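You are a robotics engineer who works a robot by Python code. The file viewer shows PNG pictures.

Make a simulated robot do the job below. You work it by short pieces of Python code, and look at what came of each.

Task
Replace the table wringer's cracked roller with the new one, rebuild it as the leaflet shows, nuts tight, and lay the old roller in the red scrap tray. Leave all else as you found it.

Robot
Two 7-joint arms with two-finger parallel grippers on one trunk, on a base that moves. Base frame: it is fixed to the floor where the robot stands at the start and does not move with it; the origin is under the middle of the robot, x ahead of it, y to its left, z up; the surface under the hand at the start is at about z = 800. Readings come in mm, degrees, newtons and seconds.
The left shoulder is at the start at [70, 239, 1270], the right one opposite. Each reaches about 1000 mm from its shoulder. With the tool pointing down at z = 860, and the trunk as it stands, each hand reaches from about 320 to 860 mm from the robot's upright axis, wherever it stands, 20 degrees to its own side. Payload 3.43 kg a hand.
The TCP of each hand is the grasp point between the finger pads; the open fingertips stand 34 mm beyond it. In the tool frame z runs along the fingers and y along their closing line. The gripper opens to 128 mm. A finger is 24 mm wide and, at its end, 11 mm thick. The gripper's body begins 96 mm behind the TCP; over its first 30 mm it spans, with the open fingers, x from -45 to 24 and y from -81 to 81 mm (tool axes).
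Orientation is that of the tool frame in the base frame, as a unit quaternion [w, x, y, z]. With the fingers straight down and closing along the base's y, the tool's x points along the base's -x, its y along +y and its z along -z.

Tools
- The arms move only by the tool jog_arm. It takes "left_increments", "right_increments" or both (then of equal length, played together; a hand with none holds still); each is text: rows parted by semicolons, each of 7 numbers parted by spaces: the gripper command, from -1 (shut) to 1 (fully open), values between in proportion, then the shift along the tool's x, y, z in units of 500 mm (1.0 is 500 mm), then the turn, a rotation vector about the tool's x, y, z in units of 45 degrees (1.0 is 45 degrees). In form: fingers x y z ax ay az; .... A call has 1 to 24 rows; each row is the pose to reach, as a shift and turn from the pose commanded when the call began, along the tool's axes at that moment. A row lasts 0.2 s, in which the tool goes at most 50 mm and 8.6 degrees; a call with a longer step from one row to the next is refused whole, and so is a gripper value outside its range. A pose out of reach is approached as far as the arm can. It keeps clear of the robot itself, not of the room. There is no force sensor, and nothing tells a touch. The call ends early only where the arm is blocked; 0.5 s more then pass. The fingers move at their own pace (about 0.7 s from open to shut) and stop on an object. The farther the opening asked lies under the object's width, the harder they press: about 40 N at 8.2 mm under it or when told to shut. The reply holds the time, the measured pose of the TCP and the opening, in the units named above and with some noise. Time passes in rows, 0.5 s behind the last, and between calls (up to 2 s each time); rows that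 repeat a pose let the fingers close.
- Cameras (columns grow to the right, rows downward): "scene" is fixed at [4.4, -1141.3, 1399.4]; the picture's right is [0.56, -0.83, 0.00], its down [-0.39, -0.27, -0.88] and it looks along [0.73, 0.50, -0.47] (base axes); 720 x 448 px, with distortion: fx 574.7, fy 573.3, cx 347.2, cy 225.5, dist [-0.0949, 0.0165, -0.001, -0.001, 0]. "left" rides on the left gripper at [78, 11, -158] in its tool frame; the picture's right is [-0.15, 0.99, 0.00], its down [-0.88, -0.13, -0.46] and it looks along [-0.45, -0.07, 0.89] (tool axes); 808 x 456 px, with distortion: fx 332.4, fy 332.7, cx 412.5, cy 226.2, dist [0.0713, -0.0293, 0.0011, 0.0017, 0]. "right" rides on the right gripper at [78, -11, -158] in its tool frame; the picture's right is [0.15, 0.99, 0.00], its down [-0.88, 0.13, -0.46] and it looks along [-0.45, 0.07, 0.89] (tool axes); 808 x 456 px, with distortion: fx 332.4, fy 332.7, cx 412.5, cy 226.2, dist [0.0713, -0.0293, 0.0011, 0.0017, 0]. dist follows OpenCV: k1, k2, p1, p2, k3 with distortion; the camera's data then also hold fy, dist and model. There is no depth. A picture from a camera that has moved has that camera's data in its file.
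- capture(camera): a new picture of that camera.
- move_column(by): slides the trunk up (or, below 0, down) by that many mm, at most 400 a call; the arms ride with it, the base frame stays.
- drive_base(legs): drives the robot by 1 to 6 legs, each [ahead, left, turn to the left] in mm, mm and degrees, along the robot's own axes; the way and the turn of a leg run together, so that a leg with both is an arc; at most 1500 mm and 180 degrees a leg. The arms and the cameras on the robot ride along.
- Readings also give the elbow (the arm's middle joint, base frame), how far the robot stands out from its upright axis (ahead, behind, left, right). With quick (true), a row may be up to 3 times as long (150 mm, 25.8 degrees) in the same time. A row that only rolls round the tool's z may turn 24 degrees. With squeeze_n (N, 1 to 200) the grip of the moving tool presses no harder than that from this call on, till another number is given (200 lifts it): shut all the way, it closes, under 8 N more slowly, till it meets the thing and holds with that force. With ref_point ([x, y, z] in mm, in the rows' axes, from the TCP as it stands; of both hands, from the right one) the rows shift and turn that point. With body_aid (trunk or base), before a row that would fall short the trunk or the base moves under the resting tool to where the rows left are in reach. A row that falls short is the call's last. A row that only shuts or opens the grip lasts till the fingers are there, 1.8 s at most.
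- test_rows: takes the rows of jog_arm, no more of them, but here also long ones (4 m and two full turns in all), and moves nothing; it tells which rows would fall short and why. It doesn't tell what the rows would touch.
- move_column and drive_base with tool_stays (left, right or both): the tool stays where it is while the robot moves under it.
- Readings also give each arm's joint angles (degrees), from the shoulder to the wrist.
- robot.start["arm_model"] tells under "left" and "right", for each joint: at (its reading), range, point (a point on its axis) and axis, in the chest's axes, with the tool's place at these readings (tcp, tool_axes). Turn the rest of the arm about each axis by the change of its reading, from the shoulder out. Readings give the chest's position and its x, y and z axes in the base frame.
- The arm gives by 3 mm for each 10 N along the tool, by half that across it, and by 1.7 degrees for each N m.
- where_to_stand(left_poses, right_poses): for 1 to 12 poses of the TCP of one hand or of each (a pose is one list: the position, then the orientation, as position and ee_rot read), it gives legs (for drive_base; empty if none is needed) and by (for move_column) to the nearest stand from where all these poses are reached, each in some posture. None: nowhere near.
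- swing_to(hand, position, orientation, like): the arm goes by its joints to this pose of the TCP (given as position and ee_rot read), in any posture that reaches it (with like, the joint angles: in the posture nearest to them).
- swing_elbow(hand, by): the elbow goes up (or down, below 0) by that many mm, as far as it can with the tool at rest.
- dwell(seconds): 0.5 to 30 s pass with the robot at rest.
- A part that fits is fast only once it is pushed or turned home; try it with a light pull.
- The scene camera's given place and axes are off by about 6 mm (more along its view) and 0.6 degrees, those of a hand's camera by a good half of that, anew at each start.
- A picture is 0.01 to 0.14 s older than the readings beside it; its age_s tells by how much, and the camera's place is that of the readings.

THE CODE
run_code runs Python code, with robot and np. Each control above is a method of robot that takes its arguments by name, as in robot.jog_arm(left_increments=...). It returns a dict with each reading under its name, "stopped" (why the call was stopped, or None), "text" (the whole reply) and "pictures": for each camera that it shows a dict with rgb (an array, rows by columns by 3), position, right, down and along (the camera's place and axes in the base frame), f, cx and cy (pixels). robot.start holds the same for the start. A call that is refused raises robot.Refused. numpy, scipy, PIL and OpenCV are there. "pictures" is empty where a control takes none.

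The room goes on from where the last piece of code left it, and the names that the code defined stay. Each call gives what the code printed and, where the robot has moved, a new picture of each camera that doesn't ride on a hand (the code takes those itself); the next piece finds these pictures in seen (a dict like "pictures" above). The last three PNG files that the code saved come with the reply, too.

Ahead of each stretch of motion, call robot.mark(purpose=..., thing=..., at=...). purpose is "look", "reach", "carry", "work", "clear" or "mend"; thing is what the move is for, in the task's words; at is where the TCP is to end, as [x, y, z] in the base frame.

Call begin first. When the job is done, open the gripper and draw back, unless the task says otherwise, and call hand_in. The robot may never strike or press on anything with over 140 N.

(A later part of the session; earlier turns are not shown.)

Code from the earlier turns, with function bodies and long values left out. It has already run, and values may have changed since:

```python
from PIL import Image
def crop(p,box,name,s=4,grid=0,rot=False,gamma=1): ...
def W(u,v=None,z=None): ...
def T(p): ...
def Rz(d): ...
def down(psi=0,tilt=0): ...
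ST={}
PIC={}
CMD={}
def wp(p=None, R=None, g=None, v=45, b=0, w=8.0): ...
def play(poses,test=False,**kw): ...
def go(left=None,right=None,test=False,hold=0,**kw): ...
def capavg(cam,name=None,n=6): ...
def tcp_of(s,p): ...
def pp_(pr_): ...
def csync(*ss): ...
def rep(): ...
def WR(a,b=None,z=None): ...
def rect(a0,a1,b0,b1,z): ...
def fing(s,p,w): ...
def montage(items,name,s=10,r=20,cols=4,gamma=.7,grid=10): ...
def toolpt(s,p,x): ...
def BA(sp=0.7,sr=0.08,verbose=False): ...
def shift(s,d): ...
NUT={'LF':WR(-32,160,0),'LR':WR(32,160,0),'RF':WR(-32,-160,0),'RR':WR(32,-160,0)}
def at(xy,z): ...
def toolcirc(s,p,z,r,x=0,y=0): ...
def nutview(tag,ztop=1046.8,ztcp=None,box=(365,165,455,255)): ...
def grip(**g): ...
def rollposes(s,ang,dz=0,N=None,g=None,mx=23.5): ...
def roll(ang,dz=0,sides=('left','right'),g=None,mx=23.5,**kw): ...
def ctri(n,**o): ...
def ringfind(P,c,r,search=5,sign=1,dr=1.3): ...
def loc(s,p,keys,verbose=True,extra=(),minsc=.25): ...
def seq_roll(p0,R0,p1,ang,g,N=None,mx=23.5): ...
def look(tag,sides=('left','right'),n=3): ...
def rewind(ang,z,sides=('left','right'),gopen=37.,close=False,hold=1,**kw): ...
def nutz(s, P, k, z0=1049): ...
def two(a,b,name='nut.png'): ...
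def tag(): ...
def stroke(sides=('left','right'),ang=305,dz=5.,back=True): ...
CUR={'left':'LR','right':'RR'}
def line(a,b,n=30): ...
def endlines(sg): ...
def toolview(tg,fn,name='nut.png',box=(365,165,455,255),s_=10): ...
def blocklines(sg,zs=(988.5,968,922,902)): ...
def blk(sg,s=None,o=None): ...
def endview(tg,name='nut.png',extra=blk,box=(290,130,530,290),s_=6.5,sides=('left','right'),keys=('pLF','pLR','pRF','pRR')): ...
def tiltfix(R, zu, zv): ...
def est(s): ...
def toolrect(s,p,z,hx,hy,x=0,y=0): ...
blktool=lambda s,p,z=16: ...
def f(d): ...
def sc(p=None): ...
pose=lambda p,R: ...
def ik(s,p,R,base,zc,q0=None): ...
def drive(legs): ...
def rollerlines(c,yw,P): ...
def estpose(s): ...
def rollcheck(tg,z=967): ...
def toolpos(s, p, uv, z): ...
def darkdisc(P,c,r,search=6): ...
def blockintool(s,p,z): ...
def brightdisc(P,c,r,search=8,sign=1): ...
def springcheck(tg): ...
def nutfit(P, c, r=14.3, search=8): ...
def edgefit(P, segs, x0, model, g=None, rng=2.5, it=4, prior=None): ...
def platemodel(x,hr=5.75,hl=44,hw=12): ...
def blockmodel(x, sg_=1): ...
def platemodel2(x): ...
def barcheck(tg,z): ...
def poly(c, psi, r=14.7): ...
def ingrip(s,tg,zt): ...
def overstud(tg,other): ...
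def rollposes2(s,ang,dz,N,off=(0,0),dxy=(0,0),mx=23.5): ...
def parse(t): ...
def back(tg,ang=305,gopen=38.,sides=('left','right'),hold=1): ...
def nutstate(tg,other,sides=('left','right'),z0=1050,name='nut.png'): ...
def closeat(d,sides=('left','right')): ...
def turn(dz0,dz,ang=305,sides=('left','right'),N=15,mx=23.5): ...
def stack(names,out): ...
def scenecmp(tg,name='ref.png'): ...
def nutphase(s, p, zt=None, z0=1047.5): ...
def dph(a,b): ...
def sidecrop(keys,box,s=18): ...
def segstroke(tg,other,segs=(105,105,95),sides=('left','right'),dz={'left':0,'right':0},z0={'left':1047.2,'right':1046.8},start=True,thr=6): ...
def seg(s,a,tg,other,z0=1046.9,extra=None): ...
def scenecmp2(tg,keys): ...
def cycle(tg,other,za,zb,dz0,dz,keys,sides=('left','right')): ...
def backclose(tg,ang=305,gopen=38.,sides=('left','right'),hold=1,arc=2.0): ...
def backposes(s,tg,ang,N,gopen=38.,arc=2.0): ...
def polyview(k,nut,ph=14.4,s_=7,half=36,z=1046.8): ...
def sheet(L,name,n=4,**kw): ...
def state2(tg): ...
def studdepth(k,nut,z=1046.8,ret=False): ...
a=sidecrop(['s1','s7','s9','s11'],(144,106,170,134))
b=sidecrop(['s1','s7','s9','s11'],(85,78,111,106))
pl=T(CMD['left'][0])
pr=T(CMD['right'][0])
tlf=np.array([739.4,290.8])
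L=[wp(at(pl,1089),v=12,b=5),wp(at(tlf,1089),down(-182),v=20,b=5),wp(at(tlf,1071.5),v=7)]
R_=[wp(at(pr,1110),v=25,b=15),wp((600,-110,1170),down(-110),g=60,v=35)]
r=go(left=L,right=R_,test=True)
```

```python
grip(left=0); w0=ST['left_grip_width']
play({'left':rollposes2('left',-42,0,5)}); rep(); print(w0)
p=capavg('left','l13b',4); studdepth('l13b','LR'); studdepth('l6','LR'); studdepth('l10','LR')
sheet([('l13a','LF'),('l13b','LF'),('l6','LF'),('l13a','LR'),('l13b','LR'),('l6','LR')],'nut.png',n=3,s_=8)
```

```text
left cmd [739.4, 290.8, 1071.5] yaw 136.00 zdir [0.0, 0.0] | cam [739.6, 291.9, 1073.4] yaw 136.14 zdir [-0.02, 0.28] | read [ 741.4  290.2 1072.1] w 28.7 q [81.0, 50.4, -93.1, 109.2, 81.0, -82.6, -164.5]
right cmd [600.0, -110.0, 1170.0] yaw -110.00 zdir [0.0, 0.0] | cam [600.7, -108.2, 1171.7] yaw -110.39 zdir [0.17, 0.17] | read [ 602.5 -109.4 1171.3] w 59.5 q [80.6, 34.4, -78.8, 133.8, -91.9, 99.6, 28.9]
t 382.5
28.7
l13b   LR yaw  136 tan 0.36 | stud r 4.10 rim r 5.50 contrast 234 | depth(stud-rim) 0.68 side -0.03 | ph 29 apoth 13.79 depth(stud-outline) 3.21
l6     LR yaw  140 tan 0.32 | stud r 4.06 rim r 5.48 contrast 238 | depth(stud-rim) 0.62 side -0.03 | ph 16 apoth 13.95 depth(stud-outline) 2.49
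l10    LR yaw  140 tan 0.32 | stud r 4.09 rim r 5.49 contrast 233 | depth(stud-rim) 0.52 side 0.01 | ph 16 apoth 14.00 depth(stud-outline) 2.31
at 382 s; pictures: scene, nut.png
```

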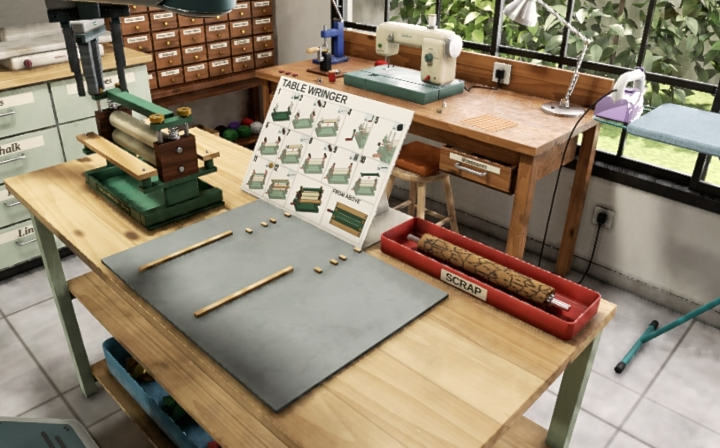

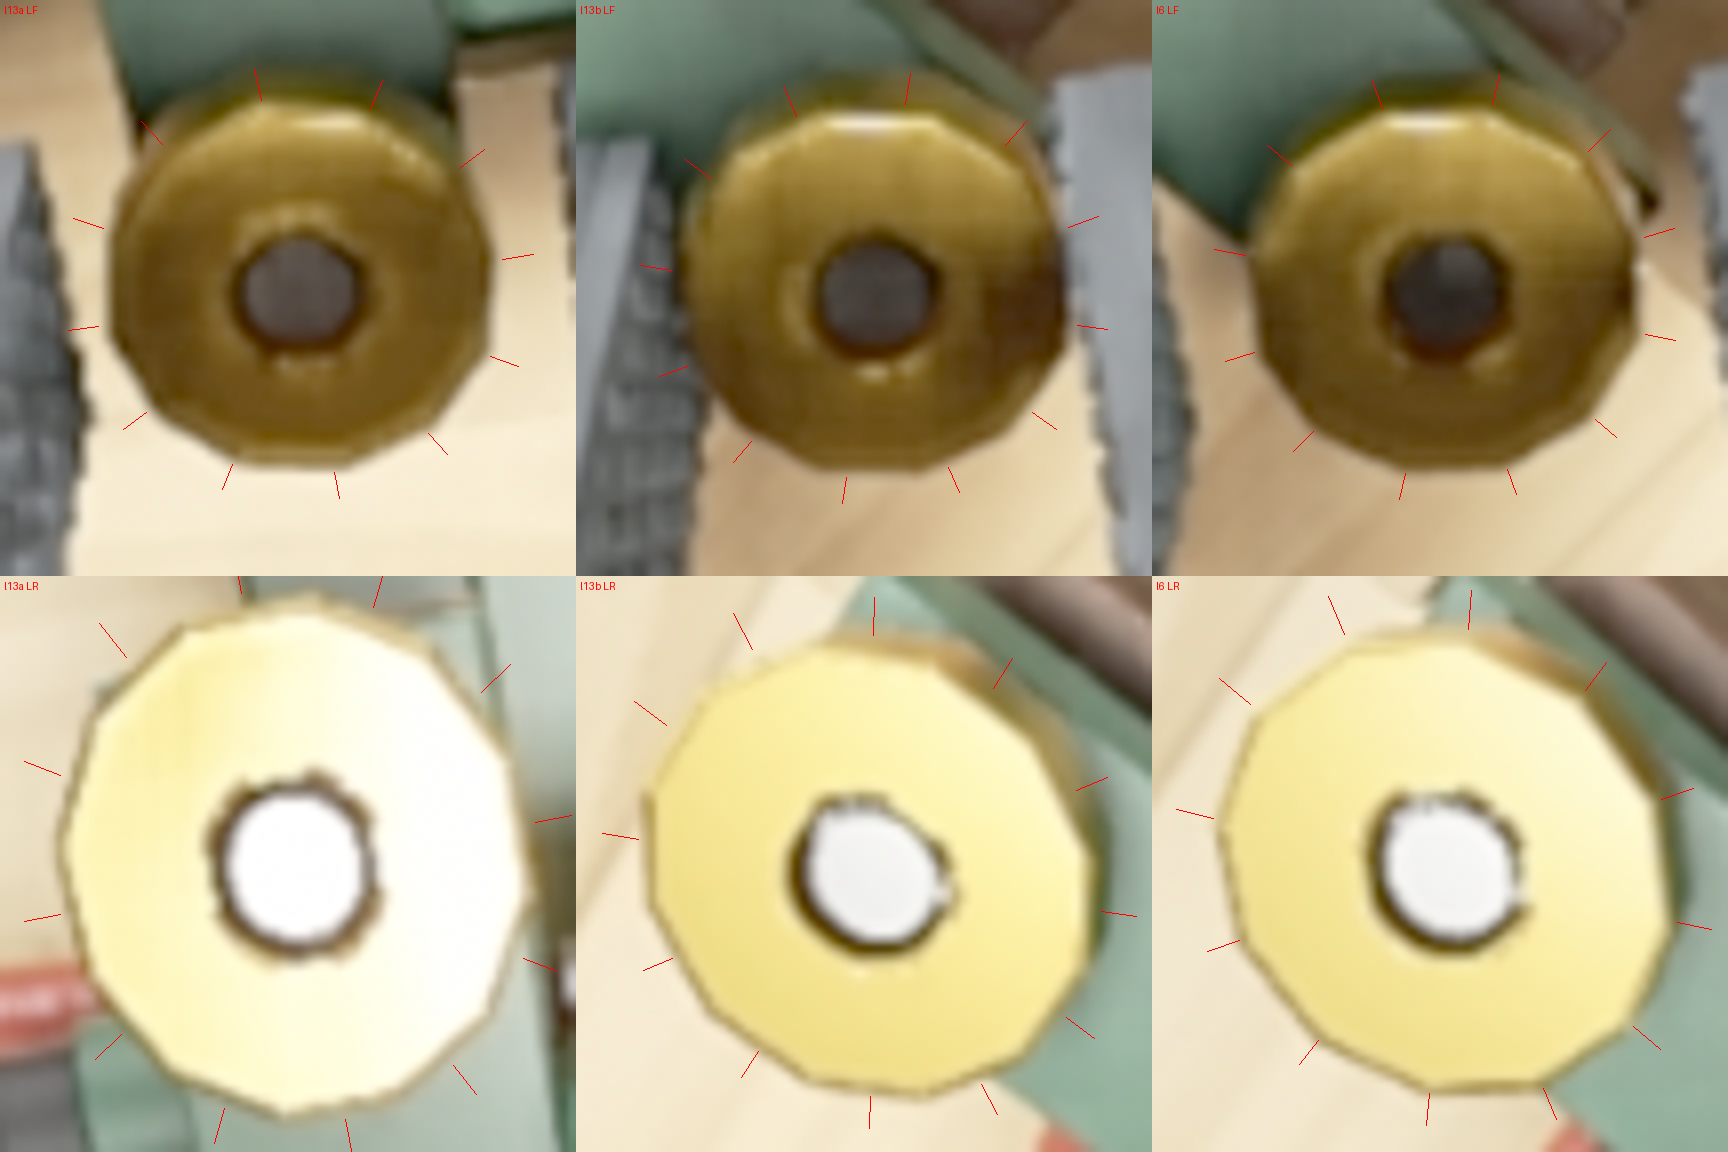

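```python
def shortstroke(s,tg,ang=45):
    p,R=CMD[s]; q=[(p,R,37.)]+[(p,R@Rz(-ang*x),37.) for x in(.25,.7,1.,1.)]; q+=[(p,q[-1][1],0.)]
    play({s:q}); capavg(s,s[0]+tg+'a',4); w0=ST[s+'_grip_width']; y0=pp_(tcp_of(s,PIC[s[0]+tg+'a']))
    play({s:rollposes2(s,-ang,0,5)}); capavg(s,s[0]+tg+'b',4)
    print(y0,w0,'->',pp_(tcp_of(s,PIC[s[0]+tg+'b'])),ST[s+'_grip_width'],'cmd',pp_(CMD[s]))
    for x in 'ab': print('   ',np.round(nutphase(s,PIC[s[0]+tg+x],z0=1046.5),2))
shortstroke('left','14'); studdepth('l14b','LR')
sheet([('l13b','LF'),('l14a','LF'),('l14b','LF'),('l13b','LR'),('l14a','LR'),('l14b','LR')],'nut.png',n=3,s_=8)
```

```text
[739.9, 291.3, 1073.7] yaw -178.89 zdir [-0.06, 0.59] 28.7 -> [739.1, 290.7, 1072.2] yaw 136.04 zdir [0.18, 0.45] 28.2 cmd [739.4, 290.8, 1071.5] yaw 136.00 zdir [0.0, 0.0]
    [7.5 8.6 0.8 1.3]
    [12.8 28.8  0.4  1.6]
l14b   LR yaw  136 tan 0.36 | stud r 4.05 rim r 5.48 contrast 232 | depth(stud-rim) 0.64 side -0.00 | ph 29 apoth 13.76 depth(stud-outline) 3.12
at 386 s; pictures: scene, nut.png
```

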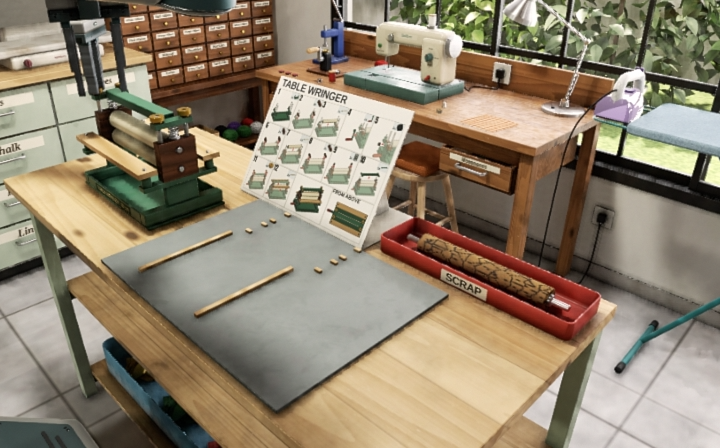

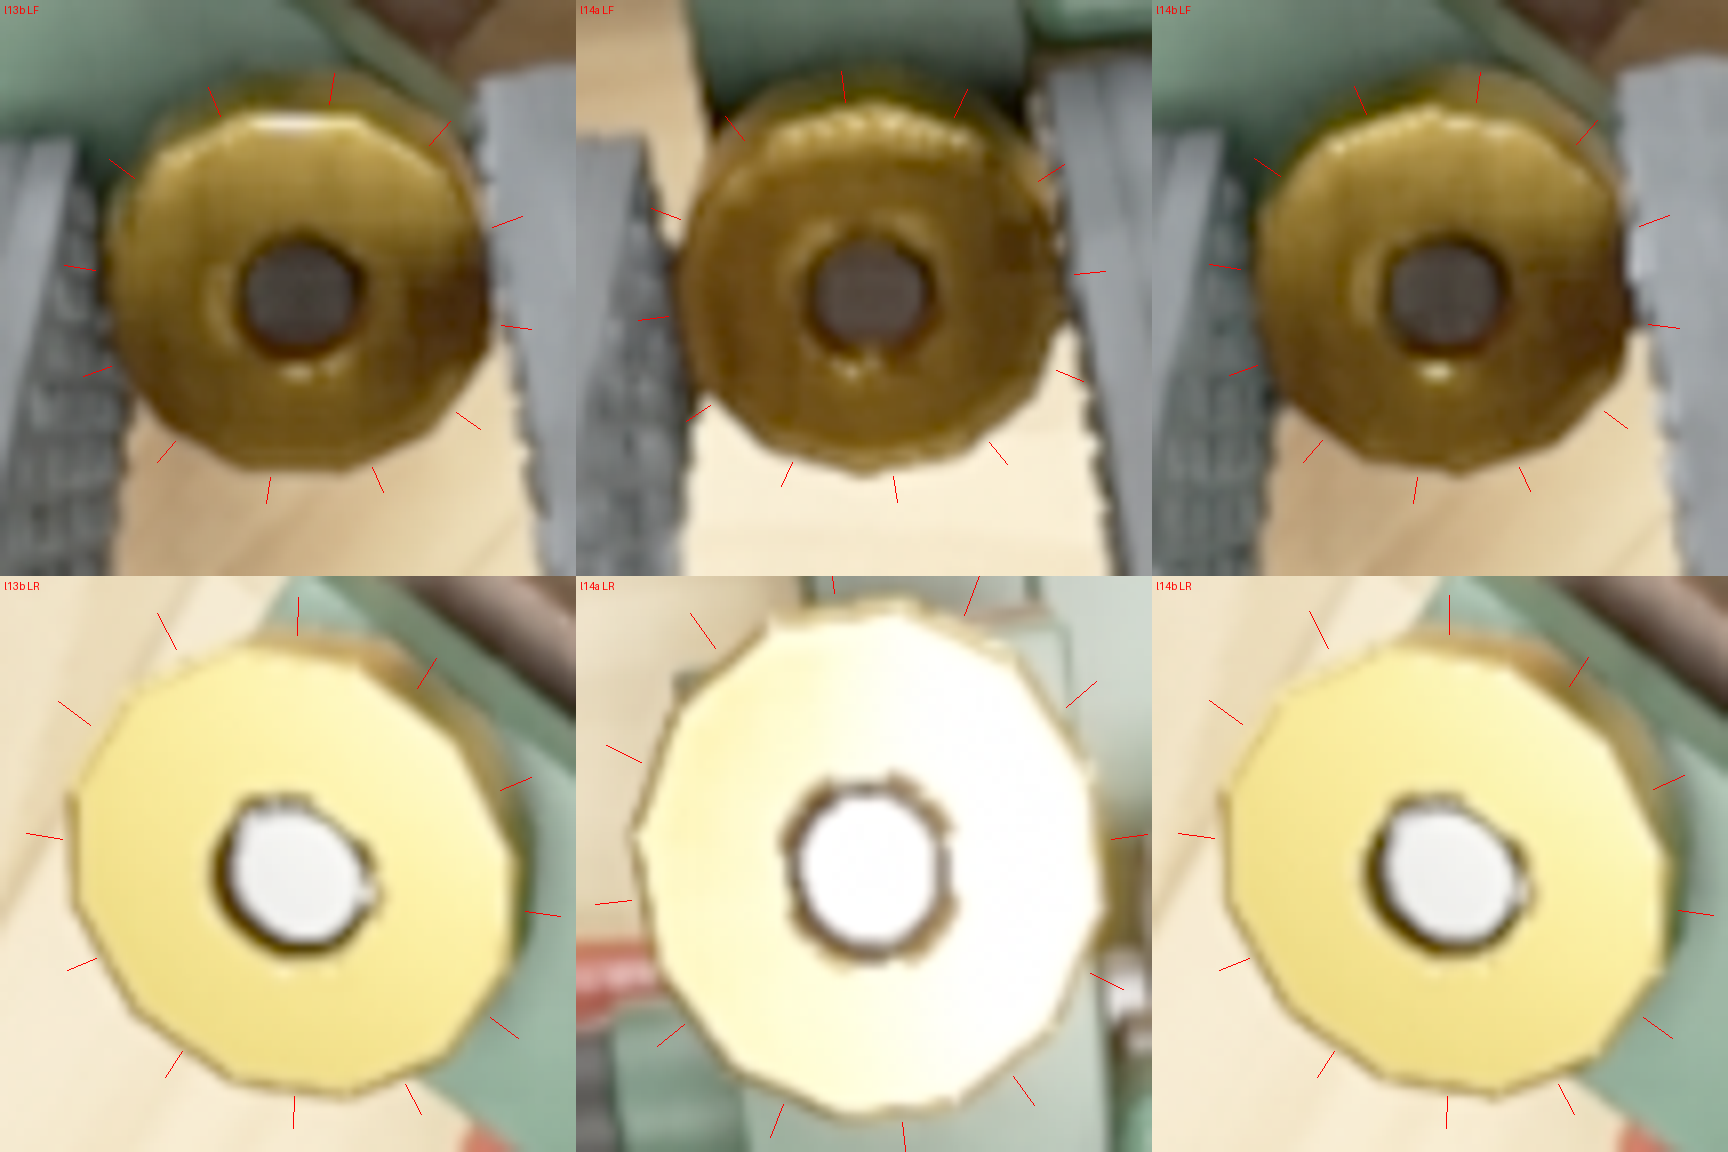

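```python
shortstroke('left','15'); studdepth('l15b','LR')
sheet([('l14b','LF'),('l15a','LF'),('l15b','LF')],'nut.png',n=3,s_=8)
```

```text
[739.0, 291.0, 1073.0] yaw -179.11 zdir [-0.19, 0.14] 28.1 -> [738.7, 291.9, 1073.8] yaw 136.90 zdir [0.06, 0.26] 26.9 cmd [739.4, 290.8, 1071.5] yaw 136.00 zdir [0.0, 0.0]
    [26.2 27.1  0.7  1.2]
    [ 8.  24.9  0.4  1.3]
l15b   LR yaw  137 tan 0.35 | stud r 4.14 rim r 5.54 contrast 232 | depth(stud-rim) 0.70 side 0.05 | ph  2 apoth 13.80 depth(stud-outline) 3.55
at 390 s; pictures: scene, nut.png
```

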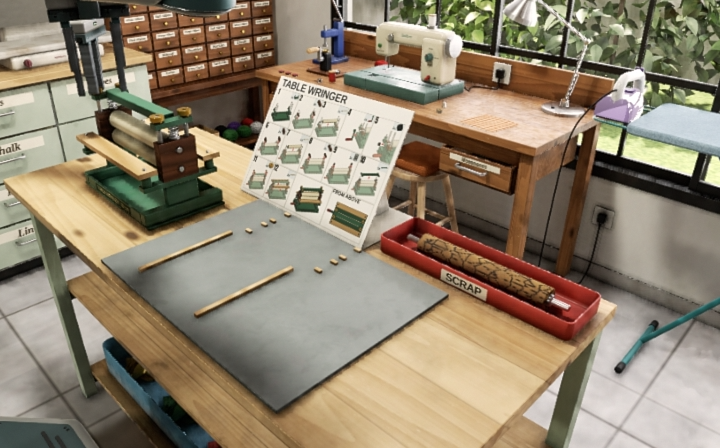

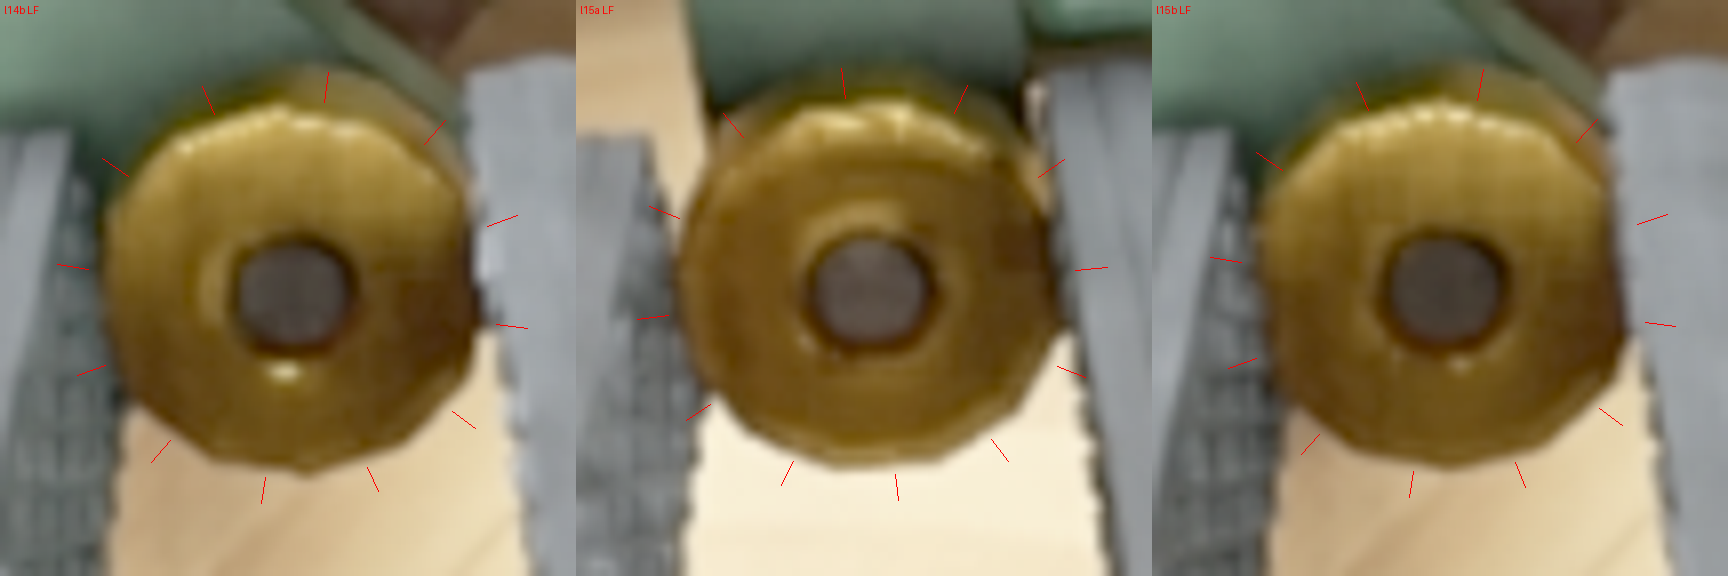

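```python
robot.mark(purpose='clear',thing='wringer',at=W(600,330,1170).tolist())
grip(left=40); capavg('left','l16a',4)
pl=T(CMD['left'][0])
L=[wp(at(pl,1110),down(-222),v=22,b=15),wp((600,330,1170),down(-170),g=60,v=35)]
r=go(left=L,test=True)
if 'every row is in reach' in r['text']: go(left=L); rep()
PIC['sE']=capavg('scene'); capavg('left','lE2',3); capavg('right','rE2',3)
two(crop(PIC['s1'],(60,60,250,240),'/tmp/_t.jpg',5),crop(PIC['sE'],(60,60,250,240),'/tmp/_t.jpg',5),name='nut.png')
M=Image.new('RGB',(1616,456+448)); M.paste(Image.fromarray(PIC['lE2']['rgb']),(0,0)); M.paste(Image.fromarray(PIC['rE2']['rgb']),(808,0)); M.paste(Image.fromarray(PIC['s0']['rgb']),(0,456)); M.paste(Image.fromarray(PIC['sE']['rgb']),(808,456)); M.save('ref.png')
print(np.round(nutphase('left',PIC['l16a'],z0=1046.5),2))
```

```text
10 rows: every row is in reach
left cmd [600.0, 330.0, 1170.0] yaw -170.00 zdir [0.0, 0.0] | cam [599.3, 327.6, 1171.7] yaw -170.19 zdir [0.24, 0.11] | read [ 602.6  328.7 1169.8] w 59.6 q [88.1, 66.6, -87.8, 135.6, 89.4, -90.8, -101.4]
right cmd [600.0, -110.0, 1170.0] yaw -110.00 zdir [0.0, 0.0] | cam [600.7, -108.4, 1171.8] yaw -110.38 zdir [0.14, 0.22] | read [ 602.5 -109.5 1171.3] w 59.5 q [80.6, 34.4, -78.8, 133.7, -91.9, 99.5, 28.8]
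t 394.6
[12.2 27.9  0.4  1.4]
at 395 s; pictures: scene, nut.png, ref.png
```

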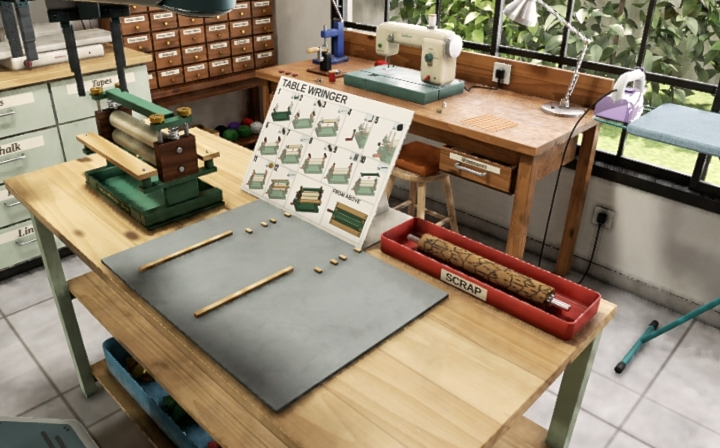

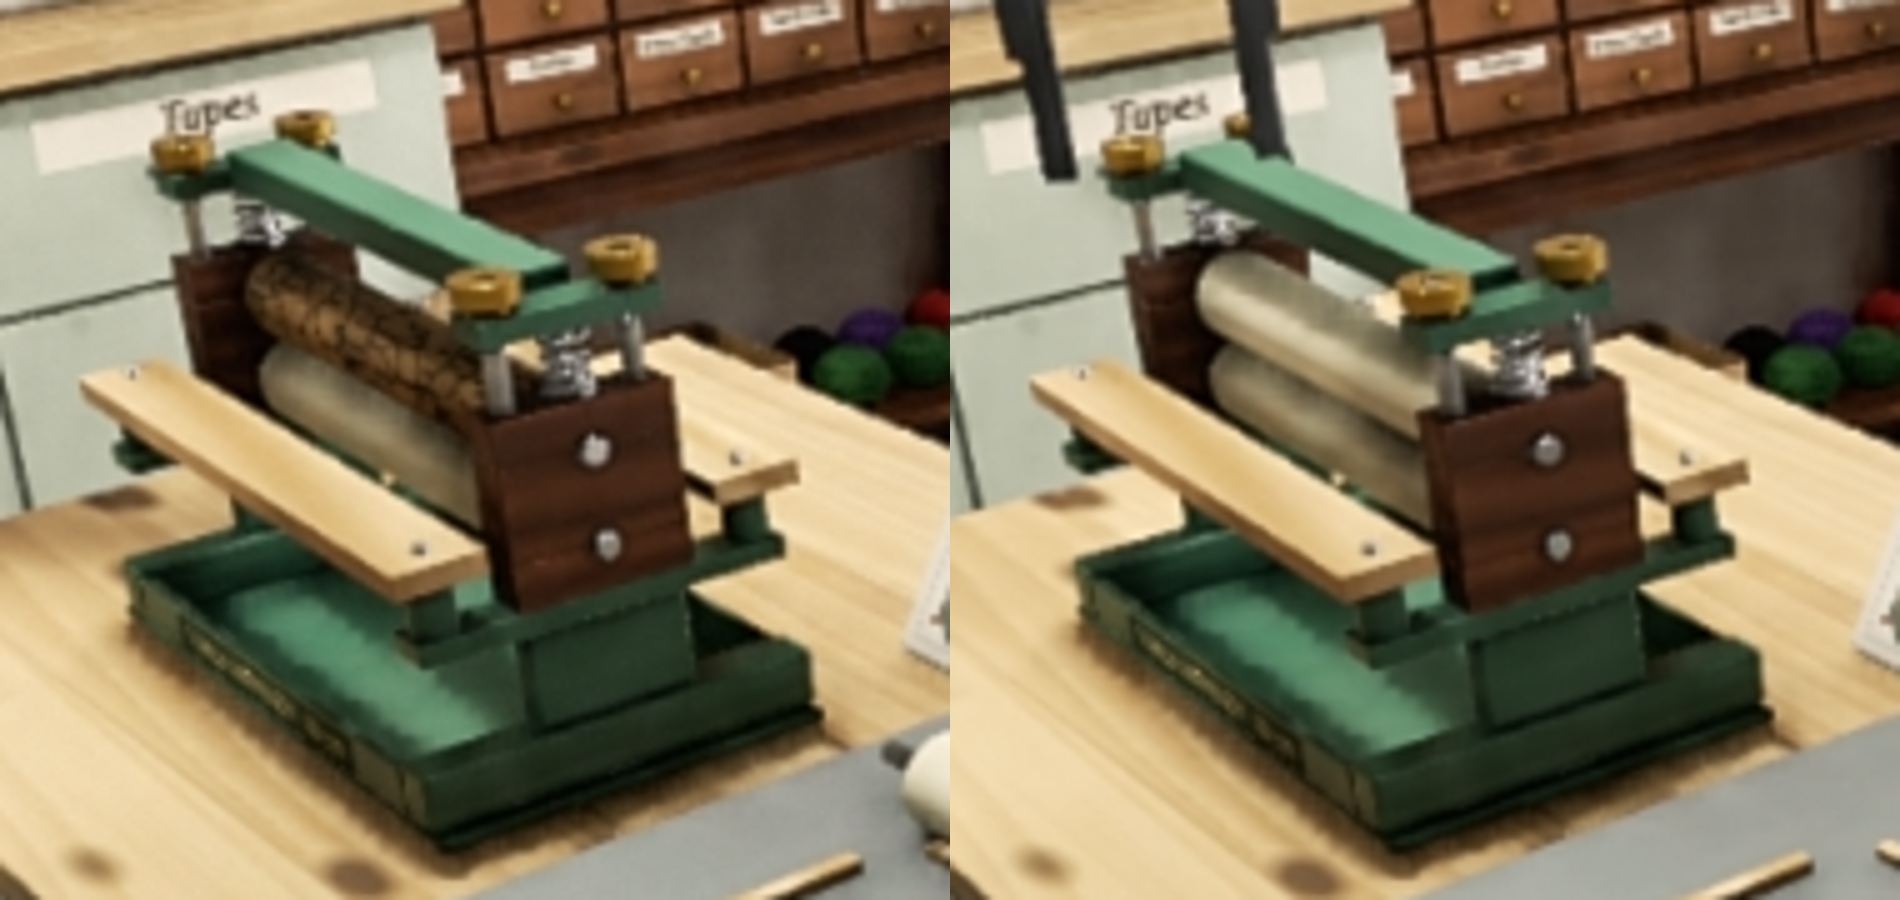

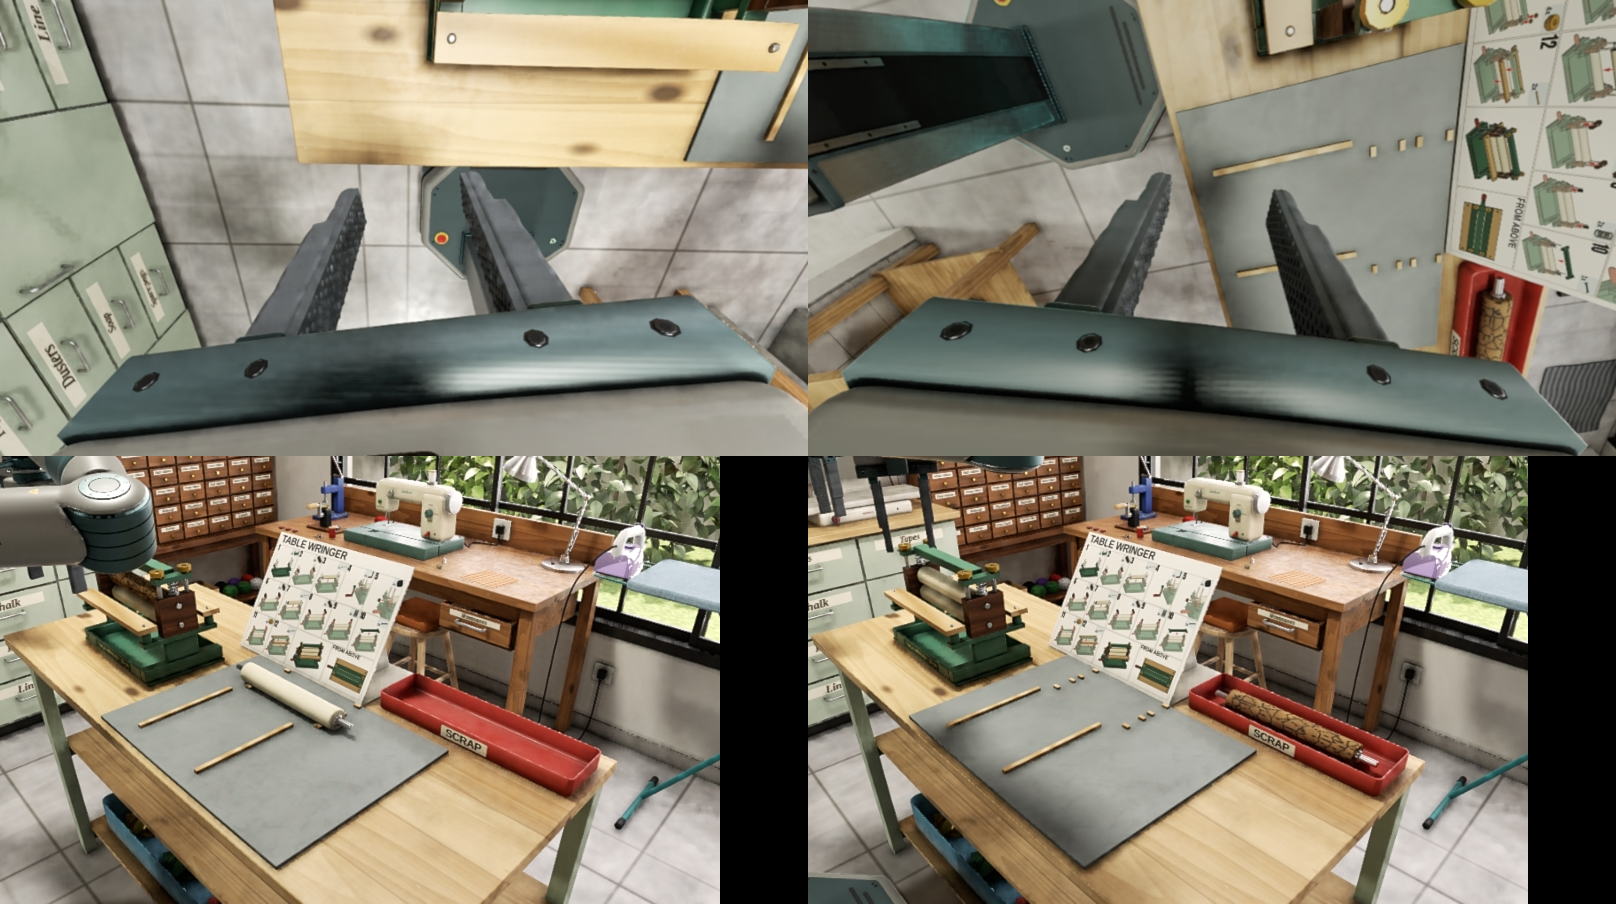

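Request:
hand_in()

```text
Handed in.
```

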